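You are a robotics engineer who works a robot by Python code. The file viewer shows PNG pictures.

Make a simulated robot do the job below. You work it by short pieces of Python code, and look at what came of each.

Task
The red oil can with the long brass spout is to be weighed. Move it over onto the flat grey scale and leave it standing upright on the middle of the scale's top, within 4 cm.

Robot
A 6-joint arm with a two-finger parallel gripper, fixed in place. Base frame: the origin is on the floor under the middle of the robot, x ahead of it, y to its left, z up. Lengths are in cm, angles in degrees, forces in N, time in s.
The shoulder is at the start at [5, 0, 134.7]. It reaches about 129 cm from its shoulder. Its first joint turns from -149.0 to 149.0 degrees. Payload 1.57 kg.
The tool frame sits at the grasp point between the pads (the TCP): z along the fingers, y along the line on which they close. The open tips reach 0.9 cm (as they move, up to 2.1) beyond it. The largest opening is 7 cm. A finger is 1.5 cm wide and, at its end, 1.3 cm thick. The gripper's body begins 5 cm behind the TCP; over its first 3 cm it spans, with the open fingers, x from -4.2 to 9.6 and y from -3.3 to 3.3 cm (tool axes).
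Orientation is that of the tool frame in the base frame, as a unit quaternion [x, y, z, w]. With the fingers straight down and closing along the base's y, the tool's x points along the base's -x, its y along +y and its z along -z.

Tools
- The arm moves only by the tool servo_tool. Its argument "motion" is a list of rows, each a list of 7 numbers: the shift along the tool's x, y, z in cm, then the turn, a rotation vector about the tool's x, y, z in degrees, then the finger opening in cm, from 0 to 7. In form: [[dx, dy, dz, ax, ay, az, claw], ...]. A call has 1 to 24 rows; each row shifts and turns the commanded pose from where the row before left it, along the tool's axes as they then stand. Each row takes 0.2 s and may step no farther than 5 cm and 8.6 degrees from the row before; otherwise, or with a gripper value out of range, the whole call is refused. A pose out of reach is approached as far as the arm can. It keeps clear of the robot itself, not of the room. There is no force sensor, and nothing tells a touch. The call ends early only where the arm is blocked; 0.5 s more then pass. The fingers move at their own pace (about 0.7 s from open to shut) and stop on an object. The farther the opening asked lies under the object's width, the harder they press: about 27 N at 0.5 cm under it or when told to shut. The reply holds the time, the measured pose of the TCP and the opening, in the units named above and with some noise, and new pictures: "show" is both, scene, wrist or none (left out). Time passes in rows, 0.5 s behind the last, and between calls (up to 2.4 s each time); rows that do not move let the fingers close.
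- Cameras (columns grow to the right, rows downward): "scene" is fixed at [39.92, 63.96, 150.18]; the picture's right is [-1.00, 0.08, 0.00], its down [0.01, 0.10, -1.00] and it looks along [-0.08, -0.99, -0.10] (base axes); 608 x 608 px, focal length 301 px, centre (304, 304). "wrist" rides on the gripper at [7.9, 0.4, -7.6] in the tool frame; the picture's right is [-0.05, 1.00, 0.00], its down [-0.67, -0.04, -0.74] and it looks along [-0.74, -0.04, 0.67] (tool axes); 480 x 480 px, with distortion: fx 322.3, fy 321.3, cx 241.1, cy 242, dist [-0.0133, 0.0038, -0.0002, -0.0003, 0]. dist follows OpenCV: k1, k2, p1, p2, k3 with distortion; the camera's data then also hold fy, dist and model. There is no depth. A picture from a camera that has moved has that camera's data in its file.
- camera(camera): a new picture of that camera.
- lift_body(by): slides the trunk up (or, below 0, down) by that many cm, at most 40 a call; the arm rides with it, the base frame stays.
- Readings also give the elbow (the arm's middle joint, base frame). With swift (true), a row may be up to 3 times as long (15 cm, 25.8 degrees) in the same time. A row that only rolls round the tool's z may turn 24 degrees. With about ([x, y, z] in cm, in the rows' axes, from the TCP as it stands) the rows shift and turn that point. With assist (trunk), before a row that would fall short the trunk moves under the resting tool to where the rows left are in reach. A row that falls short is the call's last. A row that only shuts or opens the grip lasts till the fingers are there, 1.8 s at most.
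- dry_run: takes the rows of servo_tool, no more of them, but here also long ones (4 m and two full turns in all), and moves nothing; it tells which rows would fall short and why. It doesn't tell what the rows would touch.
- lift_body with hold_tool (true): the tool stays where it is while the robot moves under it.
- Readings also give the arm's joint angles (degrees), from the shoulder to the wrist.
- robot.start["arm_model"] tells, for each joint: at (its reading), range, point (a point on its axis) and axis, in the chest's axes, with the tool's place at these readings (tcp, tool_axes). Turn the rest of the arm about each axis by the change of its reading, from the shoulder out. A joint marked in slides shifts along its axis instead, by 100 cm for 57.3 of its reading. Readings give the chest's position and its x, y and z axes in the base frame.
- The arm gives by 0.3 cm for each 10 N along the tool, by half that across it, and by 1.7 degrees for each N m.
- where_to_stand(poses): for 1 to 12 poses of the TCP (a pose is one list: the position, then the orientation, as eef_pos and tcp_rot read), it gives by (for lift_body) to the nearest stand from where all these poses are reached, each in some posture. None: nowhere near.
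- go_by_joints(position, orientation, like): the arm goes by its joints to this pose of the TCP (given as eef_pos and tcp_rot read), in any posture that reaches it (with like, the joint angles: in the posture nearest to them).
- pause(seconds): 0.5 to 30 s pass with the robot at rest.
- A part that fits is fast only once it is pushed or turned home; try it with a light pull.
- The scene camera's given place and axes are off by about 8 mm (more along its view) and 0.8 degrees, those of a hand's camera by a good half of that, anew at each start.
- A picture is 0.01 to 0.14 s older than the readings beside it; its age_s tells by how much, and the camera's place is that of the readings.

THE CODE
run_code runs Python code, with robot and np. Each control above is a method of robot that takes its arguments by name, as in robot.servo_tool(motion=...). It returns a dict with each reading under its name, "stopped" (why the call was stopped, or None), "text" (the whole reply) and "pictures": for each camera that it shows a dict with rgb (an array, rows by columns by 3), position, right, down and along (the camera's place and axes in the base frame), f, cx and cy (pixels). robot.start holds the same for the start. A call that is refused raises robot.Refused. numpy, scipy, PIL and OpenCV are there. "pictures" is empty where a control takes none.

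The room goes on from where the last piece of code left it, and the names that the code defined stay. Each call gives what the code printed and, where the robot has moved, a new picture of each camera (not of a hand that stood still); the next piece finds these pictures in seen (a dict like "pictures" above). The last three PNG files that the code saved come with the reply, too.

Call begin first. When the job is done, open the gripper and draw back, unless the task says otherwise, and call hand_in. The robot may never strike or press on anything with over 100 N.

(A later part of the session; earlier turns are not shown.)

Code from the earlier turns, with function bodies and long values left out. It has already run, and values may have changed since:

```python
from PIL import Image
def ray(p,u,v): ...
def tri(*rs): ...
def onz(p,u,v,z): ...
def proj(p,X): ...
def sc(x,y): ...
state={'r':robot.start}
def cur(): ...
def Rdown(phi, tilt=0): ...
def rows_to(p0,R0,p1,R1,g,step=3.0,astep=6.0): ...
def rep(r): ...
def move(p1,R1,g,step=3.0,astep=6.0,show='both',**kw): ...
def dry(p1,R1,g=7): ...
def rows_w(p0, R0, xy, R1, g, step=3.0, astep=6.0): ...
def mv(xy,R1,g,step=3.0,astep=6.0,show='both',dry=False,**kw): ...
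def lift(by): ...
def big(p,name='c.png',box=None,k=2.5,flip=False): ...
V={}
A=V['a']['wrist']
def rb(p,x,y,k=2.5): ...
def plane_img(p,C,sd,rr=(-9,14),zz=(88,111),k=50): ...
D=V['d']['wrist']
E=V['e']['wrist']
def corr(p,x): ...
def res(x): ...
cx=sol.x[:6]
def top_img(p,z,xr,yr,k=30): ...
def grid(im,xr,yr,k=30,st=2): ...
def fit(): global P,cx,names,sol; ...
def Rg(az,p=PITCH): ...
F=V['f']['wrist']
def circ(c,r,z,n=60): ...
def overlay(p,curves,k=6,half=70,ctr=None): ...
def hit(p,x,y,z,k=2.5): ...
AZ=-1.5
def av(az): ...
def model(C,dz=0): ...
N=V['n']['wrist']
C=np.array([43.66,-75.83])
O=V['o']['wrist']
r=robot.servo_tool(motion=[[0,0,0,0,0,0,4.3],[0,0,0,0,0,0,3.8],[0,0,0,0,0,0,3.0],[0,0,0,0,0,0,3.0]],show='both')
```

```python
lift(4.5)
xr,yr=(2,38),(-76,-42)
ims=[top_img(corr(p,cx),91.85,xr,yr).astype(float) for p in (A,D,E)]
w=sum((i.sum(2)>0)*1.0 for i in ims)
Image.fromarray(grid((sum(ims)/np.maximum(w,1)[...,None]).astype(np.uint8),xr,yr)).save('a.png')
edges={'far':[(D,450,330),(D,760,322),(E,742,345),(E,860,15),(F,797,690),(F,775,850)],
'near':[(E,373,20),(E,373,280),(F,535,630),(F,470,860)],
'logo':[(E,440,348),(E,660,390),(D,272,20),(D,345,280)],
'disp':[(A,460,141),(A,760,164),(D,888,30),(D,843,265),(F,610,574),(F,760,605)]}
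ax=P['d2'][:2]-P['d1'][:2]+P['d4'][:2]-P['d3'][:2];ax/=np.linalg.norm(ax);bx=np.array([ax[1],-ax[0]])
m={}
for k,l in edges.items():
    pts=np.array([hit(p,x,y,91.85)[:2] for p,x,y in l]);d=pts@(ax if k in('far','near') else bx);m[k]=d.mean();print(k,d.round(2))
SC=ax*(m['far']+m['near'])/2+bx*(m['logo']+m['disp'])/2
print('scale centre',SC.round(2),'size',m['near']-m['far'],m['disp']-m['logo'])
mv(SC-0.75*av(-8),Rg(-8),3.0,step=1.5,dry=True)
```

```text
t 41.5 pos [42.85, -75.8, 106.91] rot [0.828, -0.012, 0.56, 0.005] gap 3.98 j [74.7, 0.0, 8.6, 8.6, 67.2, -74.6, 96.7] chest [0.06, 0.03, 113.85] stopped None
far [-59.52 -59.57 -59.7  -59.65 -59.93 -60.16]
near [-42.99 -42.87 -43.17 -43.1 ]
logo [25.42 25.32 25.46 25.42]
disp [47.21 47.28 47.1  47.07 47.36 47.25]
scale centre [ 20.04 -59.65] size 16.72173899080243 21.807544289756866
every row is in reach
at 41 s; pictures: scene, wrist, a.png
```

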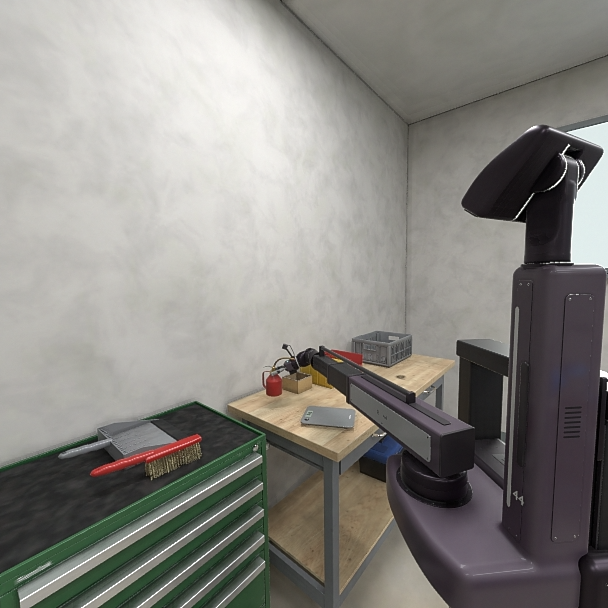

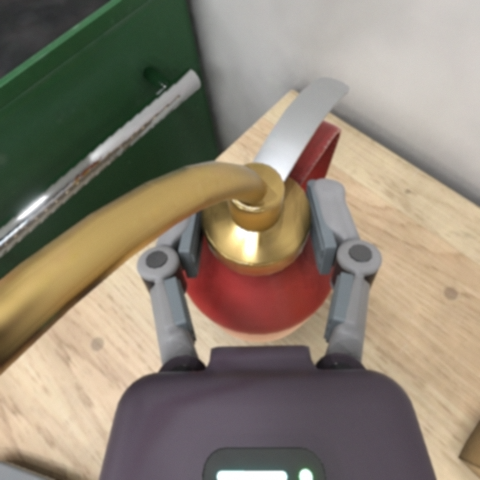

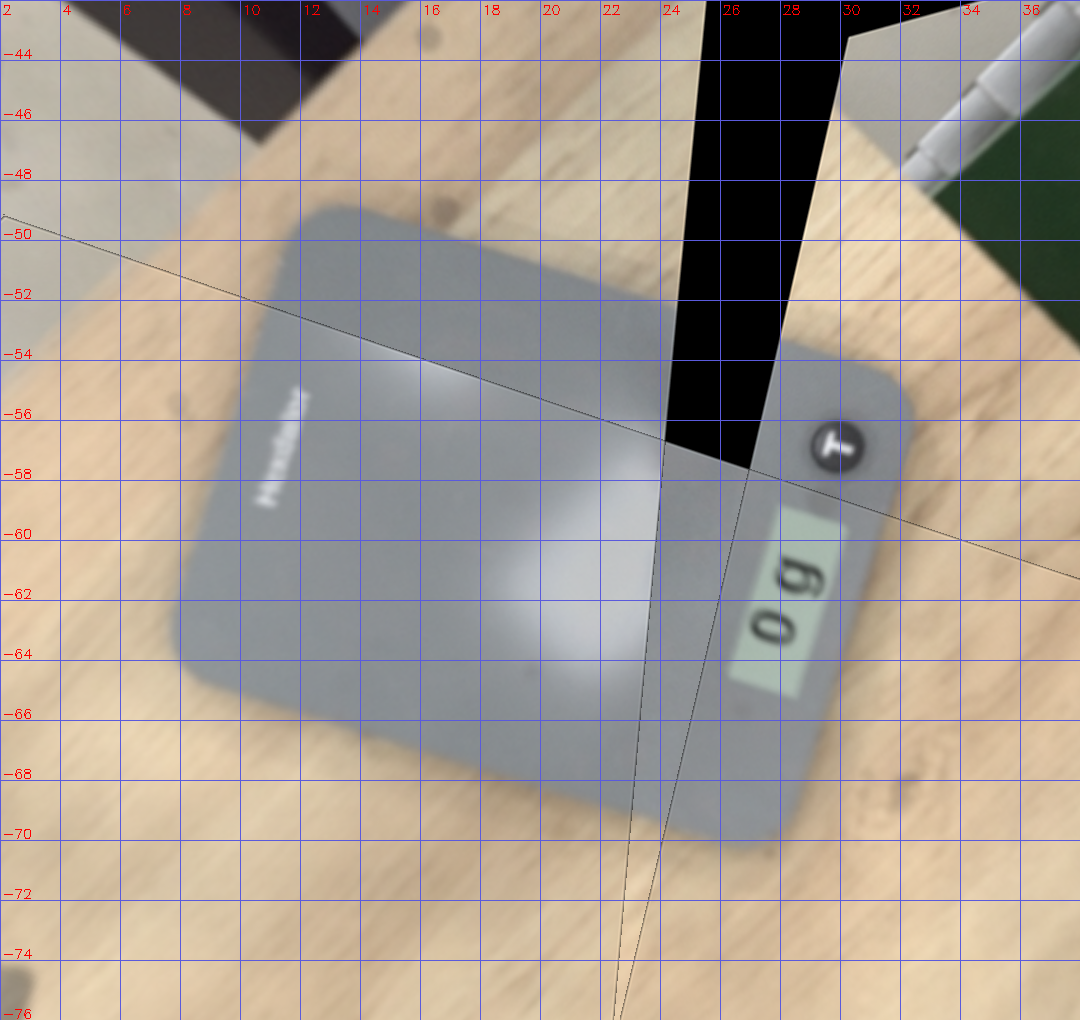

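```python
AZ2=-20
TG=np.array([19.7,-59.55])
mv(TG-0.75*av(AZ2),Rg(AZ2),3.0,step=1.3,dry=True)
r=mv(TG-0.75*av(AZ2),Rg(AZ2),3.0,step=1.3);V['r']=r['pictures']
big(V['r']['wrist'],'a.png');big(V['r']['scene'],'b.png',(280,345,380,445),10)
```

```text
every row is in reach
t 46.6 pos [19.16, -59.51, 106.81] rot [0.817, -0.142, 0.55, 0.098] gap 3.98 j [92.3, 0.0, 1.6, 1.6, 67.1, -73.6, 96.6] chest [0.04, 0.05, 113.85] stopped None
at 47 s; pictures: scene, wrist, a.png, b.png
```

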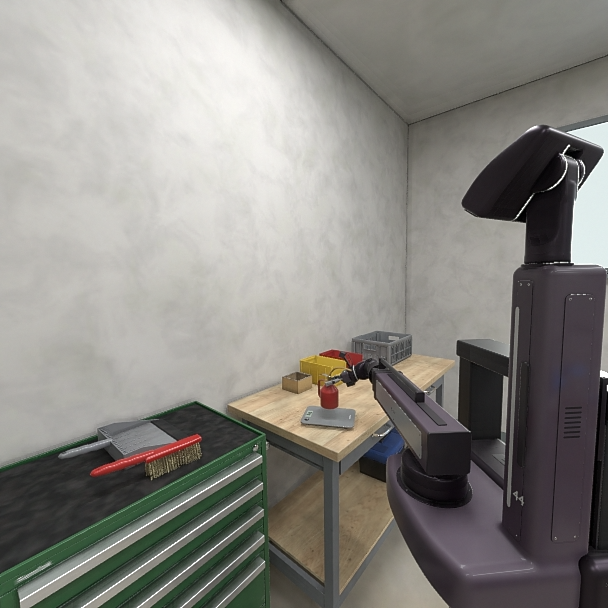

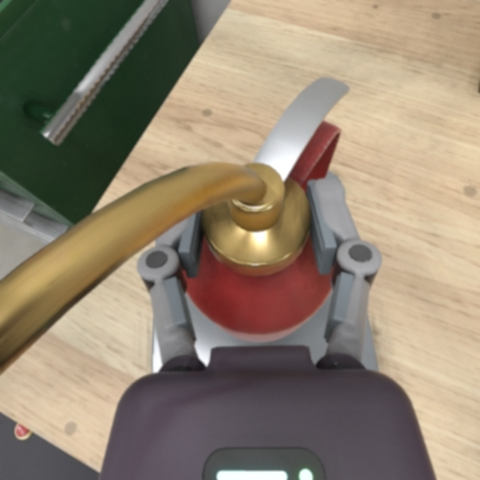

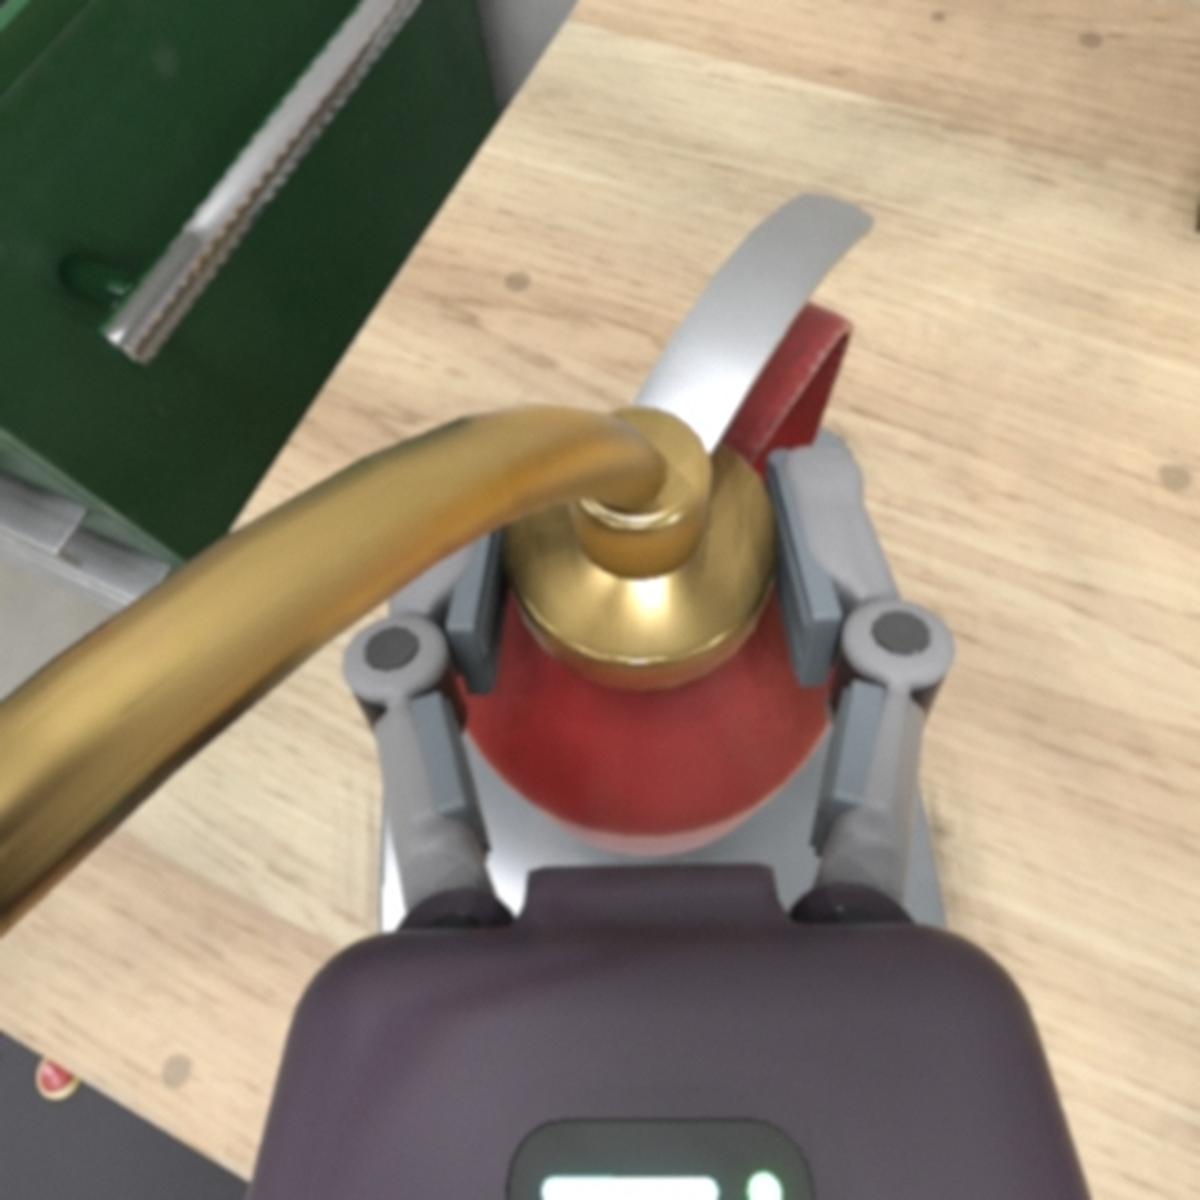

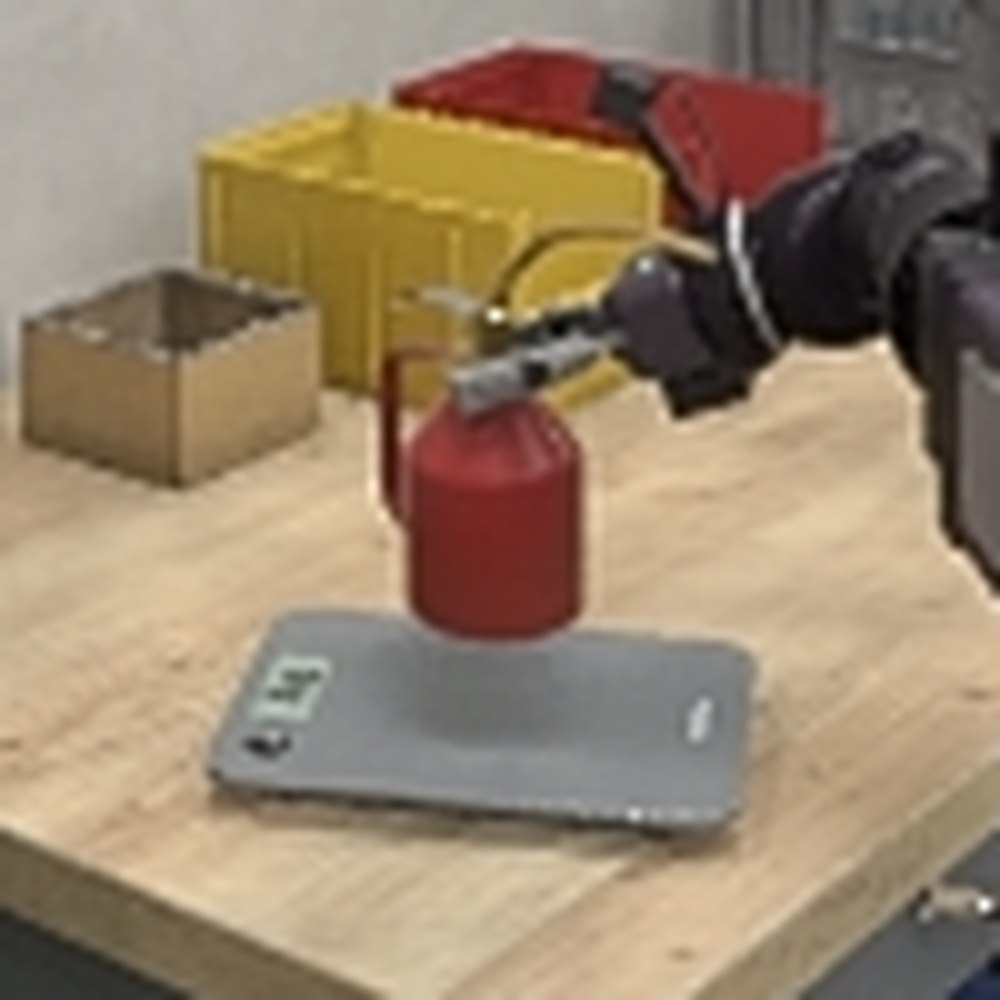

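```python
def snap():
    return {c:robot.camera(camera=c)['pictures'][c] for c in ('wrist','scene')}
def crop(p,box,k): 
    im=Image.fromarray(p['rgb']).crop(box);return np.array(im.resize((im.width*k,im.height*k),Image.LANCZOS))
lift(103.7-cur()[0][2])
s1=snap()
lift(103.15-cur()[0][2])
s2=snap()
Image.fromarray(np.hstack([crop(x['scene'],(298,372,358,432),10) for x in (s1,s2)])).save('a.png')
Image.fromarray(np.hstack([crop(x['wrist'],(110,60,410,360),2) for x in (s1,s2)])).save('b.png')
```

```text
t 47.7 pos [19.05, -59.48, 103.86] rot [0.818, -0.143, 0.549, 0.098] gap 3.98 j [92.3, 0.0, 1.6, 1.6, 66.9, -73.6, 96.6] chest [0.02, 0.11, 110.9] stopped None
t 48.3 pos [19.11, -59.4, 103.04] rot [0.816, -0.143, 0.551, 0.099] gap 3.98 j [92.3, 0.0, 1.6, 1.6, 67.1, -73.6, 96.6] chest [0.01, 0.03, 110.08] stopped None
at 48 s; pictures: scene, wrist, a.png, b.png
```

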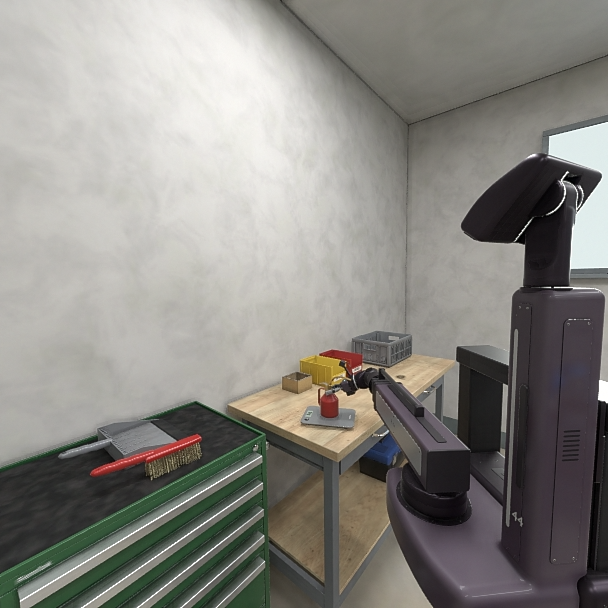

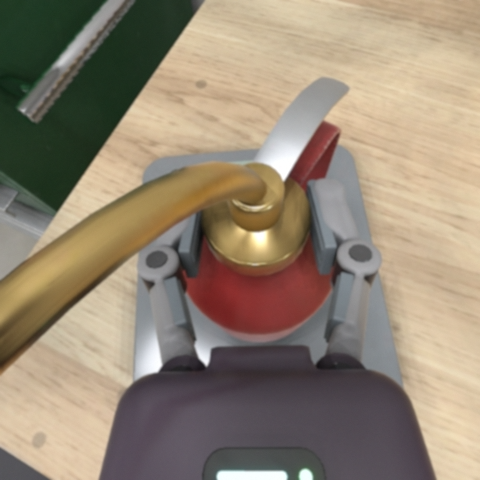

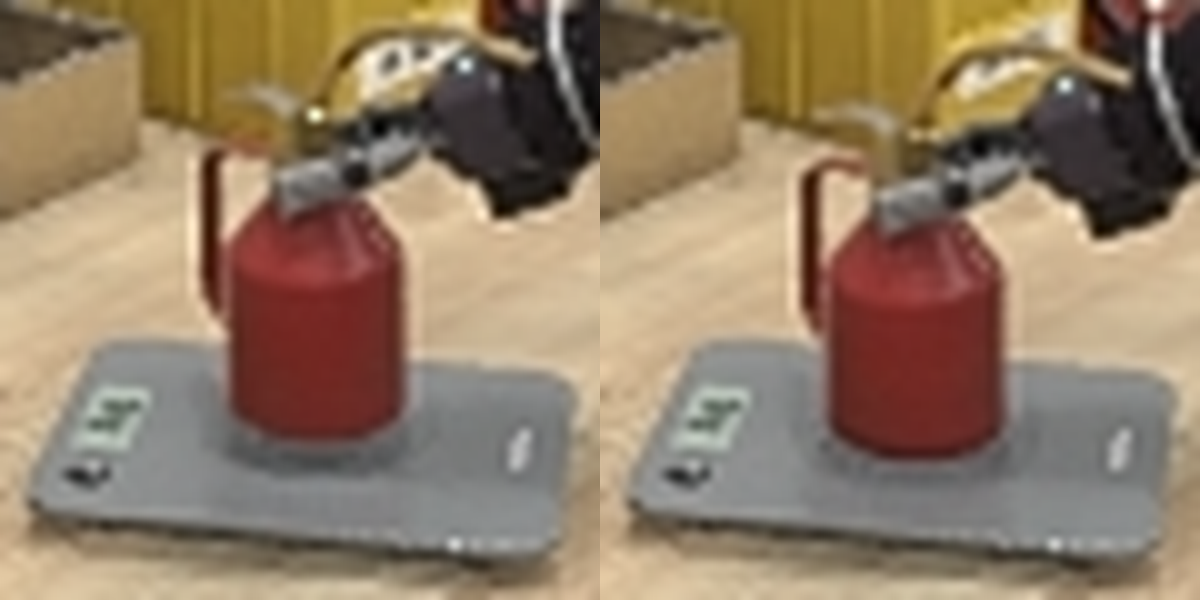

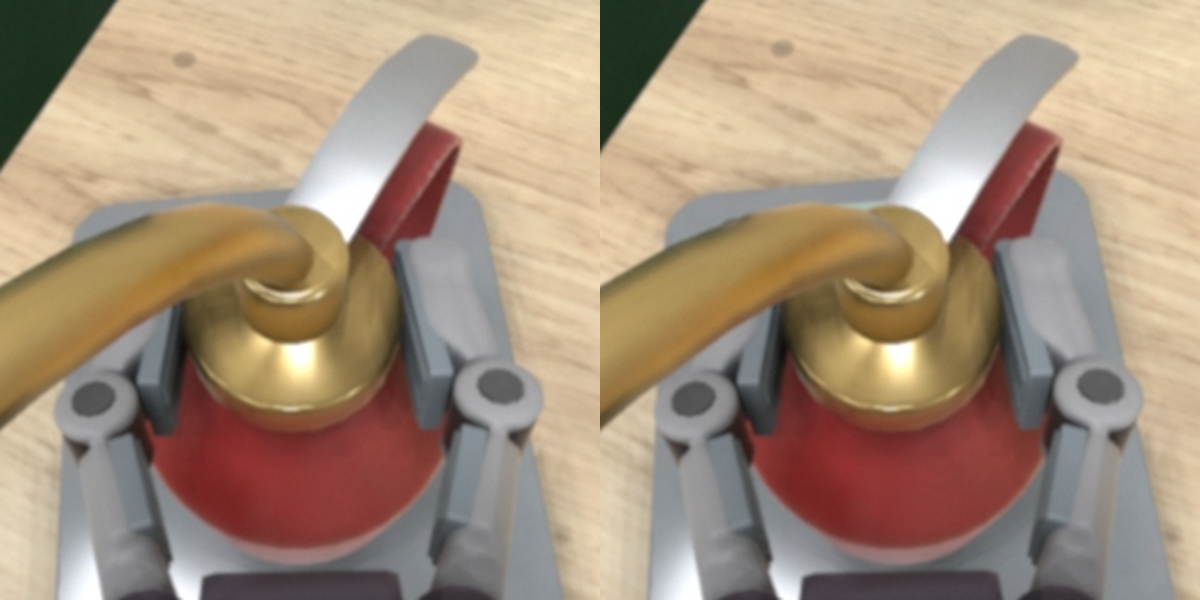

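```python
lift(-0.3)
r=robot.pause(seconds=0.6);state['r']=r;rep(r)
s3=snap()
Image.fromarray(np.hstack([crop(x['scene'],(298,372,358,432),10) for x in (s2,s3)])).save('a.png')
Image.fromarray(np.hstack([crop(x['wrist'],(110,60,410,360),2) for x in (s2,s3)])).save('b.png')
```

```text
t 49.0 pos [19.17, -59.46, 102.69] rot [0.817, -0.143, 0.55, 0.098] gap 3.98 j [92.3, 0.0, 1.6, 1.6, 67.0, -73.6, 96.6] chest [-0.02, -0.05, 109.77] stopped None
t 49.6 pos [19.16, -59.46, 102.71] rot [0.817, -0.143, 0.55, 0.098] gap 3.98 j [92.3, 0.0, 1.6, 1.6, 67.0, -73.6, 96.6] chest [-0.02, -0.05, 109.79] stopped None
at 50 s; pictures: scene, wrist, a.png, b.png
```

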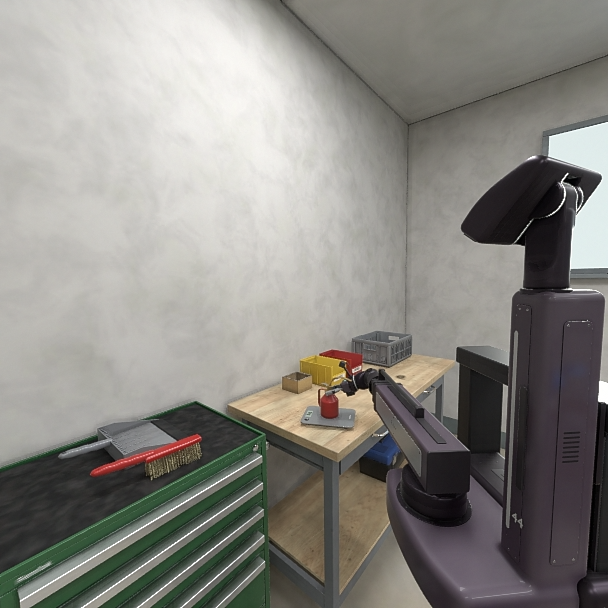

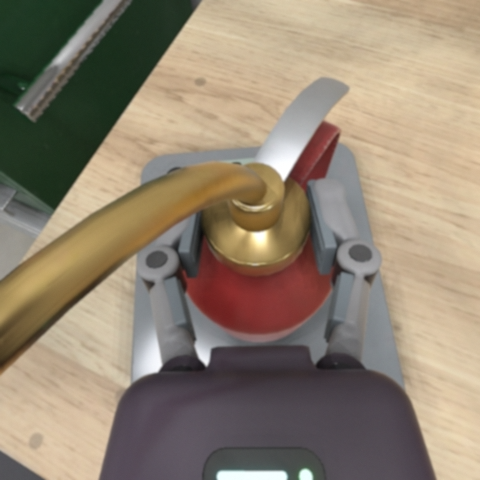

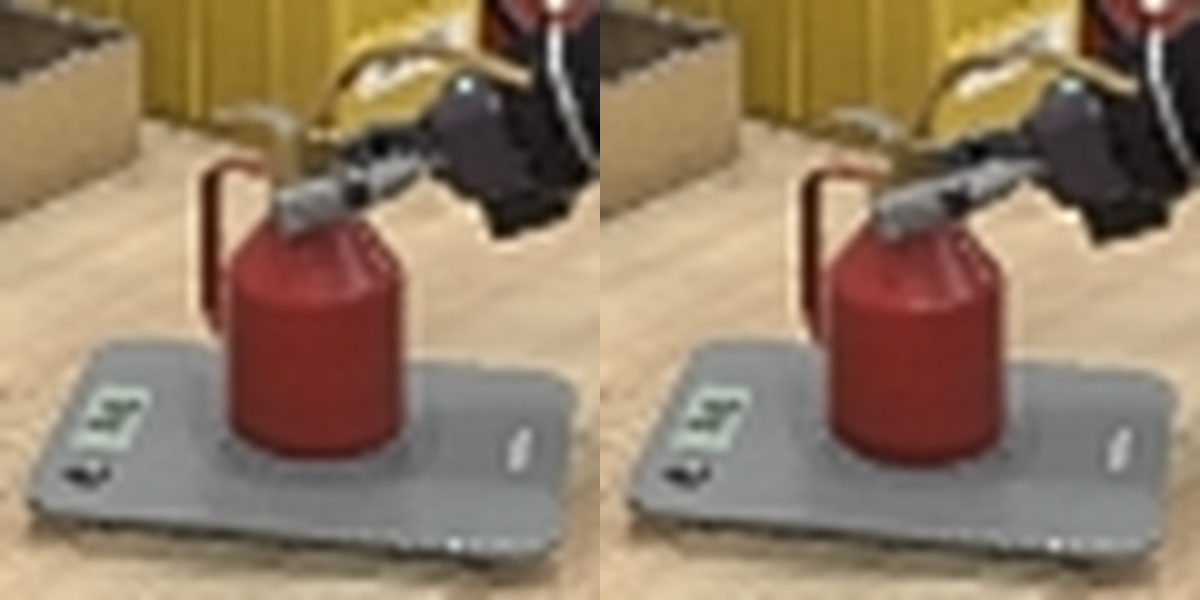

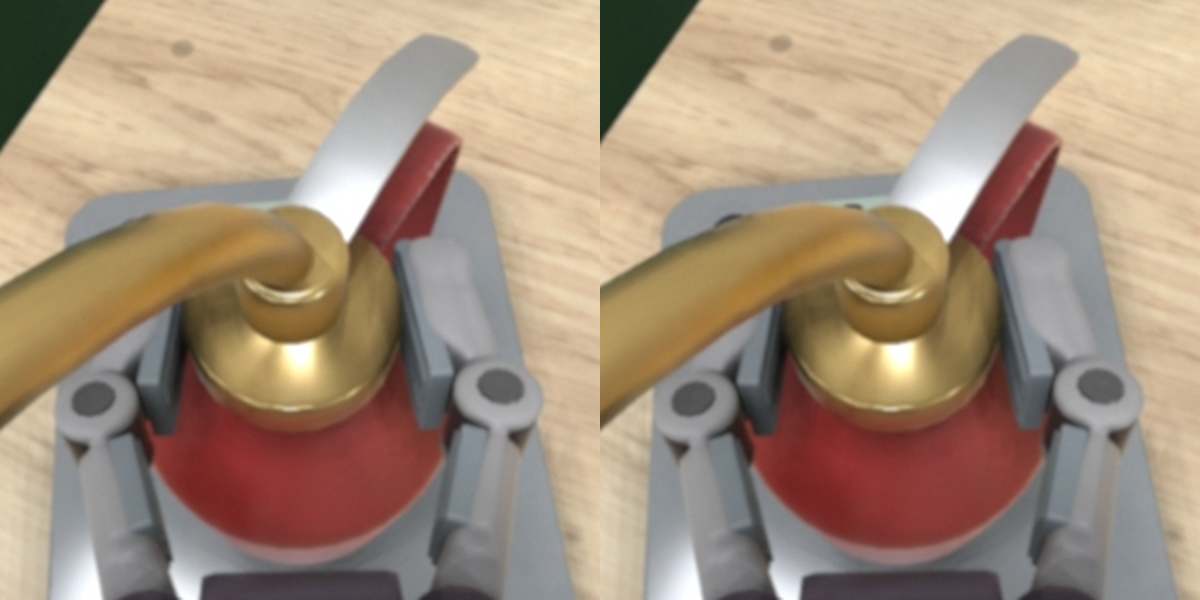

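```python
lift(-0.2)
r=robot.pause(seconds=0.6);state['r']=r;rep(r)
s4=snap()
Image.fromarray(np.hstack([crop(x['scene'],(298,372,358,432),10) for x in (s3,s4)])).save('a.png')
Image.fromarray(np.hstack([crop(x['wrist'],(160,110,310,260),4) for x in (s3,s4)])).save('b.png')
```

```text
t 50.4 pos [19.06, -59.43, 102.69] rot [0.817, -0.143, 0.551, 0.098] gap 3.98 j [92.3, 0.0, 1.6, 1.6, 67.0, -73.6, 96.6] chest [0.0, 0.03, 109.72] stopped None
t 51.0 pos [19.06, -59.44, 102.69] rot [0.817, -0.143, 0.551, 0.098] gap 3.98 j [92.3, 0.0, 1.6, 1.6, 67.0, -73.6, 96.6] chest [0.0, 0.03, 109.73] stopped None
at 51 s; pictures: scene, wrist, a.png, b.png
```

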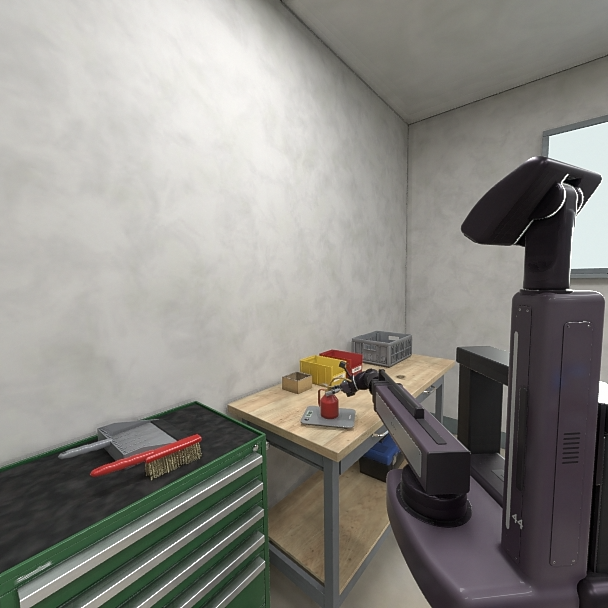

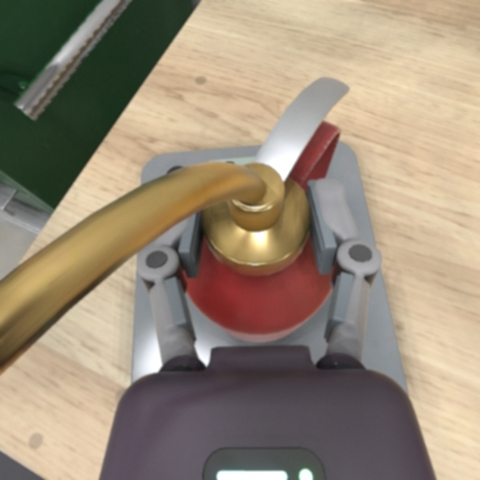

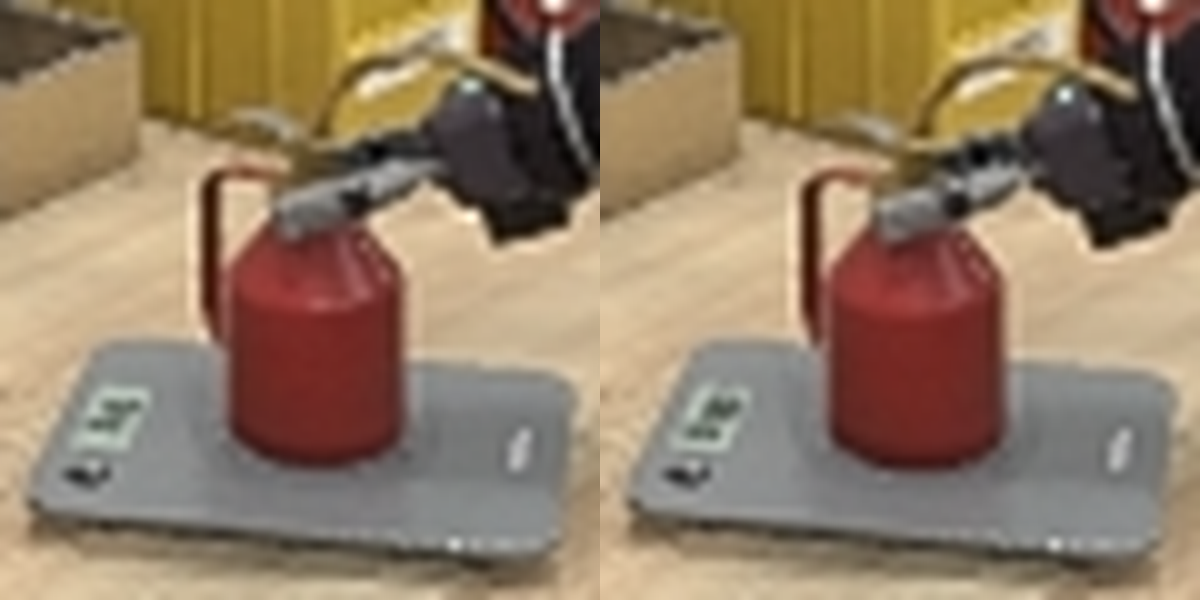

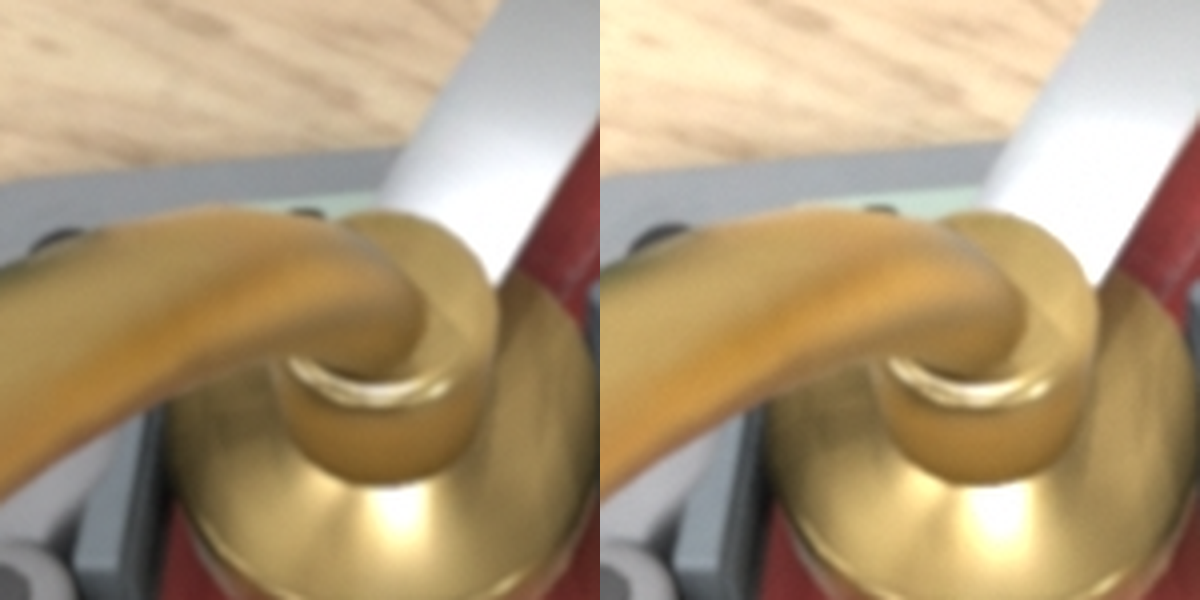

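```python
r=robot.servo_tool(motion=[[0,0,0,0,0,0,g] for g in (3.8,4.3,4.8,5.5,6.5)],show='both');state['r']=r;rep(r);s5=r['pictures']
Image.fromarray(np.hstack([crop(x['scene'],(298,372,358,432),10) for x in (s4,s5)])).save('a.png')
p0,R0=cur()
print(robot.dry_run(motion=rows_w(p0,R0,p0[:2]-12*av(AZ2),R0,6.5,1.2))['text'])
```

```text
t 52.6 pos [19.16, -59.37, 102.63] rot [0.816, -0.143, 0.552, 0.097] gap 6.51 j [92.3, 0.0, 1.6, 1.6, 67.2, -73.7, 96.7] chest [-0.02, 0.01, 109.45] stopped None
every row is in reach
at 53 s; pictures: scene, wrist, a.png
```

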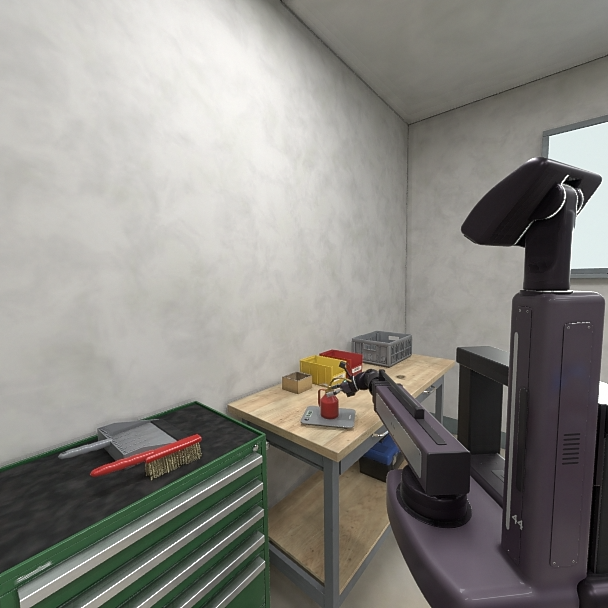

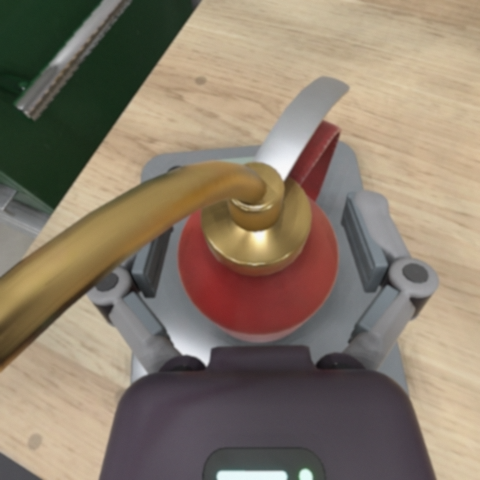

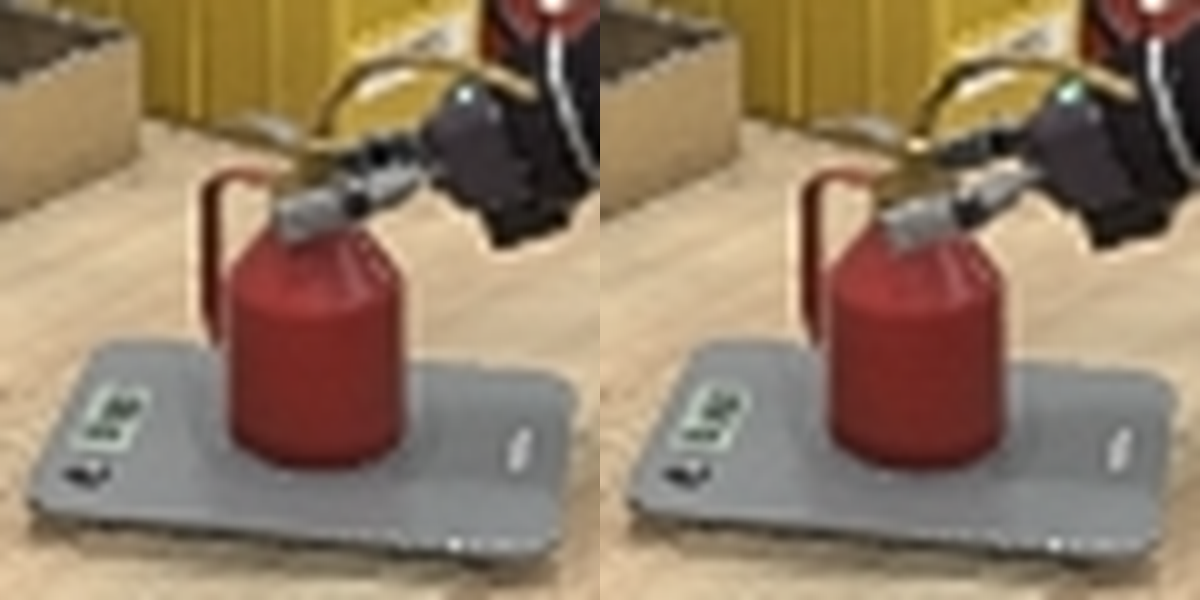

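```python
p0,R0=cur()
mv(p0[:2]-13.5*av(AZ2),R0,6.5,step=1.2,dry=True)
r=mv(p0[:2]-13.5*av(AZ2),R0,6.5,step=1.2);s6=r['pictures']
big(s6['scene'],'a.png',(280,345,400,445),9)
```

```text
every row is in reach
t 55.8 pos [6.43, -54.85, 102.63] rot [0.816, -0.143, 0.552, 0.098] gap 6.51 j [106.7, 0.0, 0.9, 0.9, 68.2, -87.0, 91.1] chest [-0.02, 0.01, 109.45] stopped None
at 56 s; pictures: scene, wrist, a.png
```

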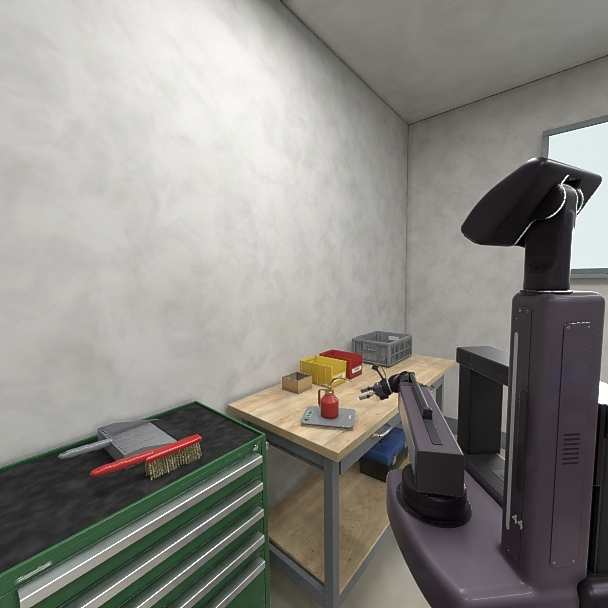

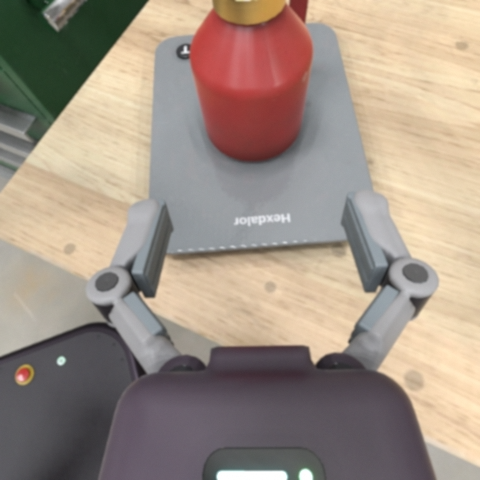

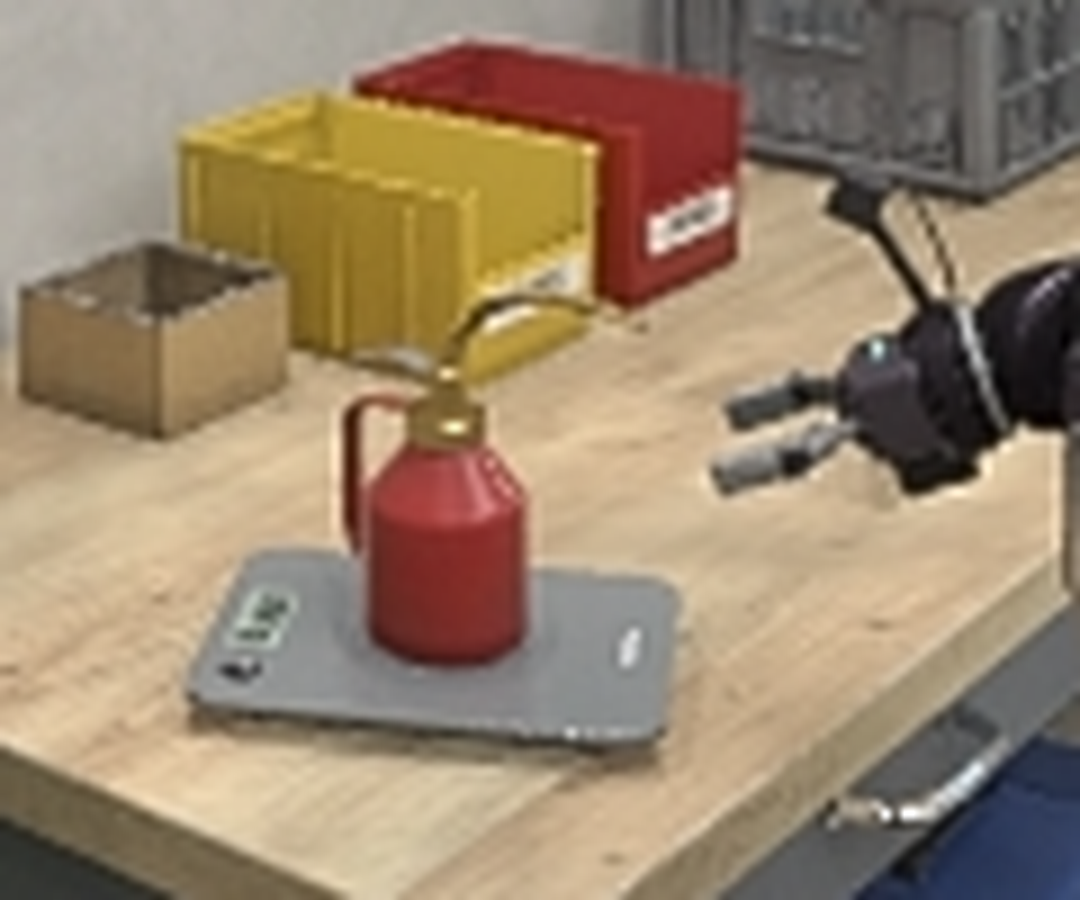

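```python
lift(24)
r=mv([24,-70],Rg(10,22),7,step=2.5);s7=r['pictures']
big(s7['wrist'],'a.png')
r=mv([12,-60],Rg(-10,22),7,step=2.5);s8=r['pictures']
def model2(C,dz): return model(C,dz)+[circ(C,3.7,89.92+dz)]
ims=[overlay(p,model2([19.85,-59.65],1.85),k=4,half=75,ctr=[19.85,-59.65,97]) for p in (s7['wrist'],s8['wrist'])]
Image.fromarray(np.hstack(ims)).save('b.png')
```

```text
t 59.0 pos [6.48, -54.77, 126.59] rot [0.815, -0.143, 0.553, 0.098] gap 6.51 j [106.7, 0.0, 0.9, 0.9, 68.3, -87.0, 91.1] chest [0.01, -0.06, 133.35] stopped None
t 61.4 pos [24.21, -70.23, 126.49] rot [0.825, 0.07, 0.558, -0.048] gap 6.98 j [88.3, 0.0, 7.2, 7.2, 67.9, -97.5, 87.0] chest [0.02, -0.06, 133.38] stopped None
t 63.6 pos [11.77, -59.98, 126.5] rot [0.828, -0.071, 0.554, 0.047] gap 6.98 j [100.1, 0.0, 2.9, 2.9, 67.6, -90.5, 89.8] chest [-0.05, 0.04, 133.51] stopped None
at 64 s; pictures: scene, wrist, a.png, b.png
```

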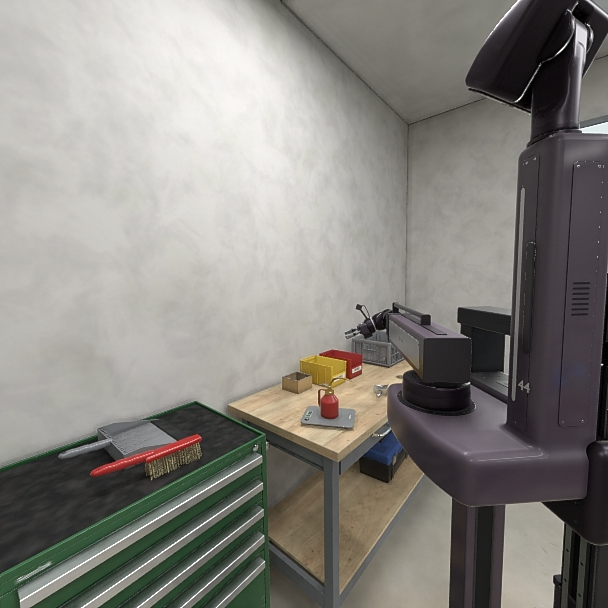

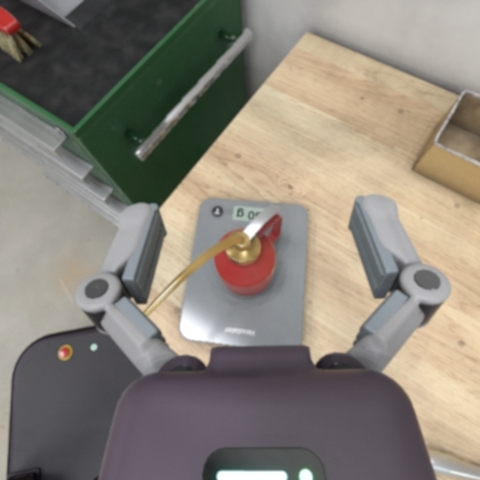

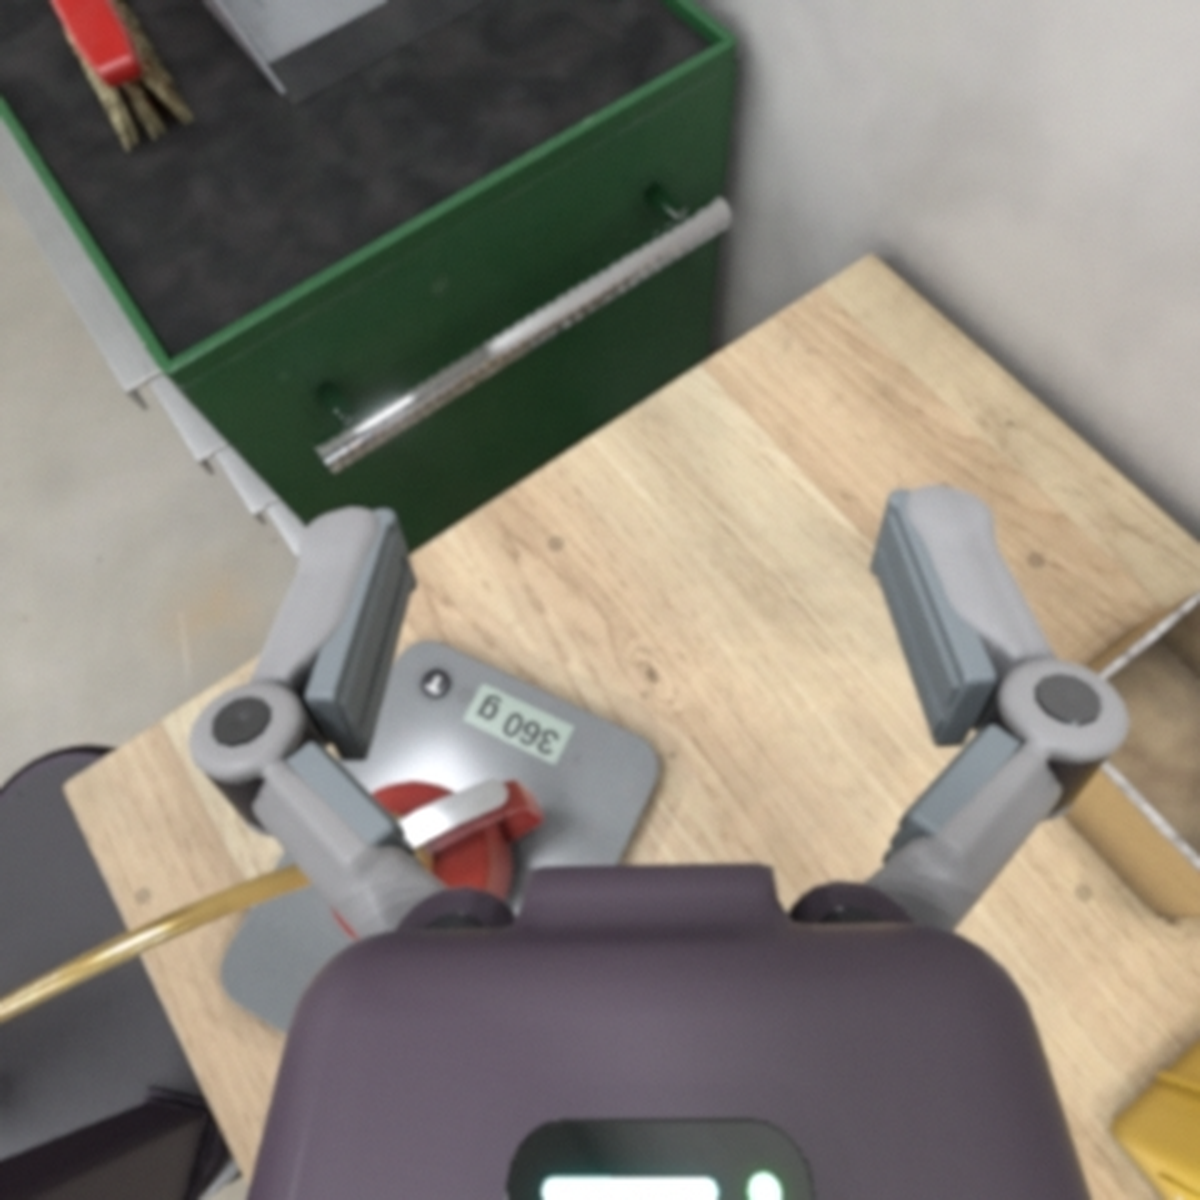

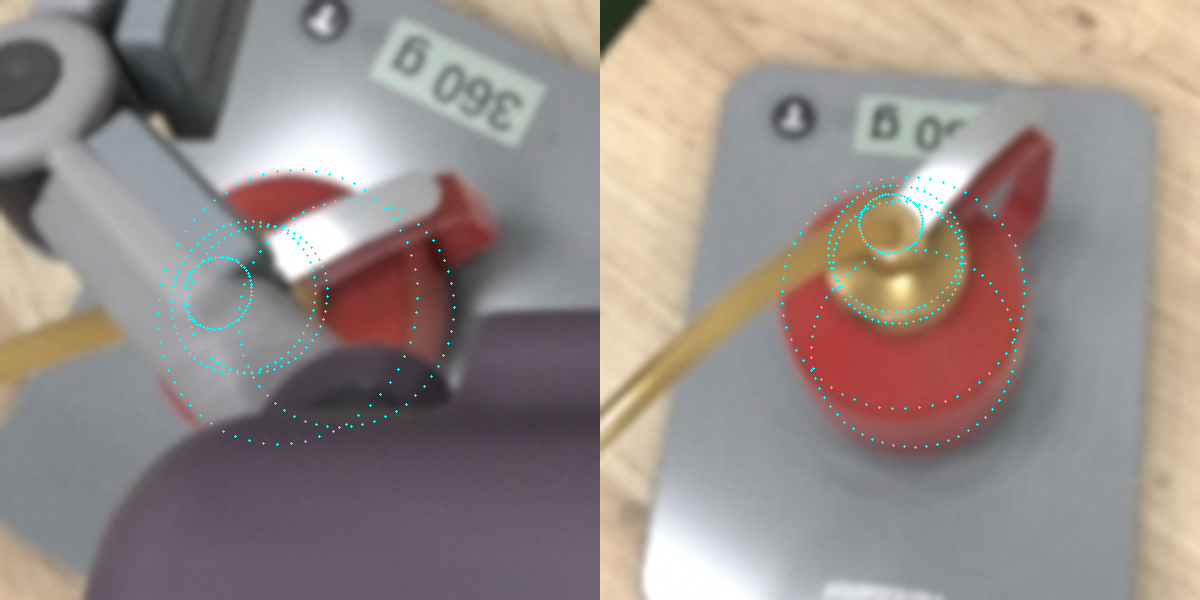

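Request:
hand_in()

```text
Handed in.
```

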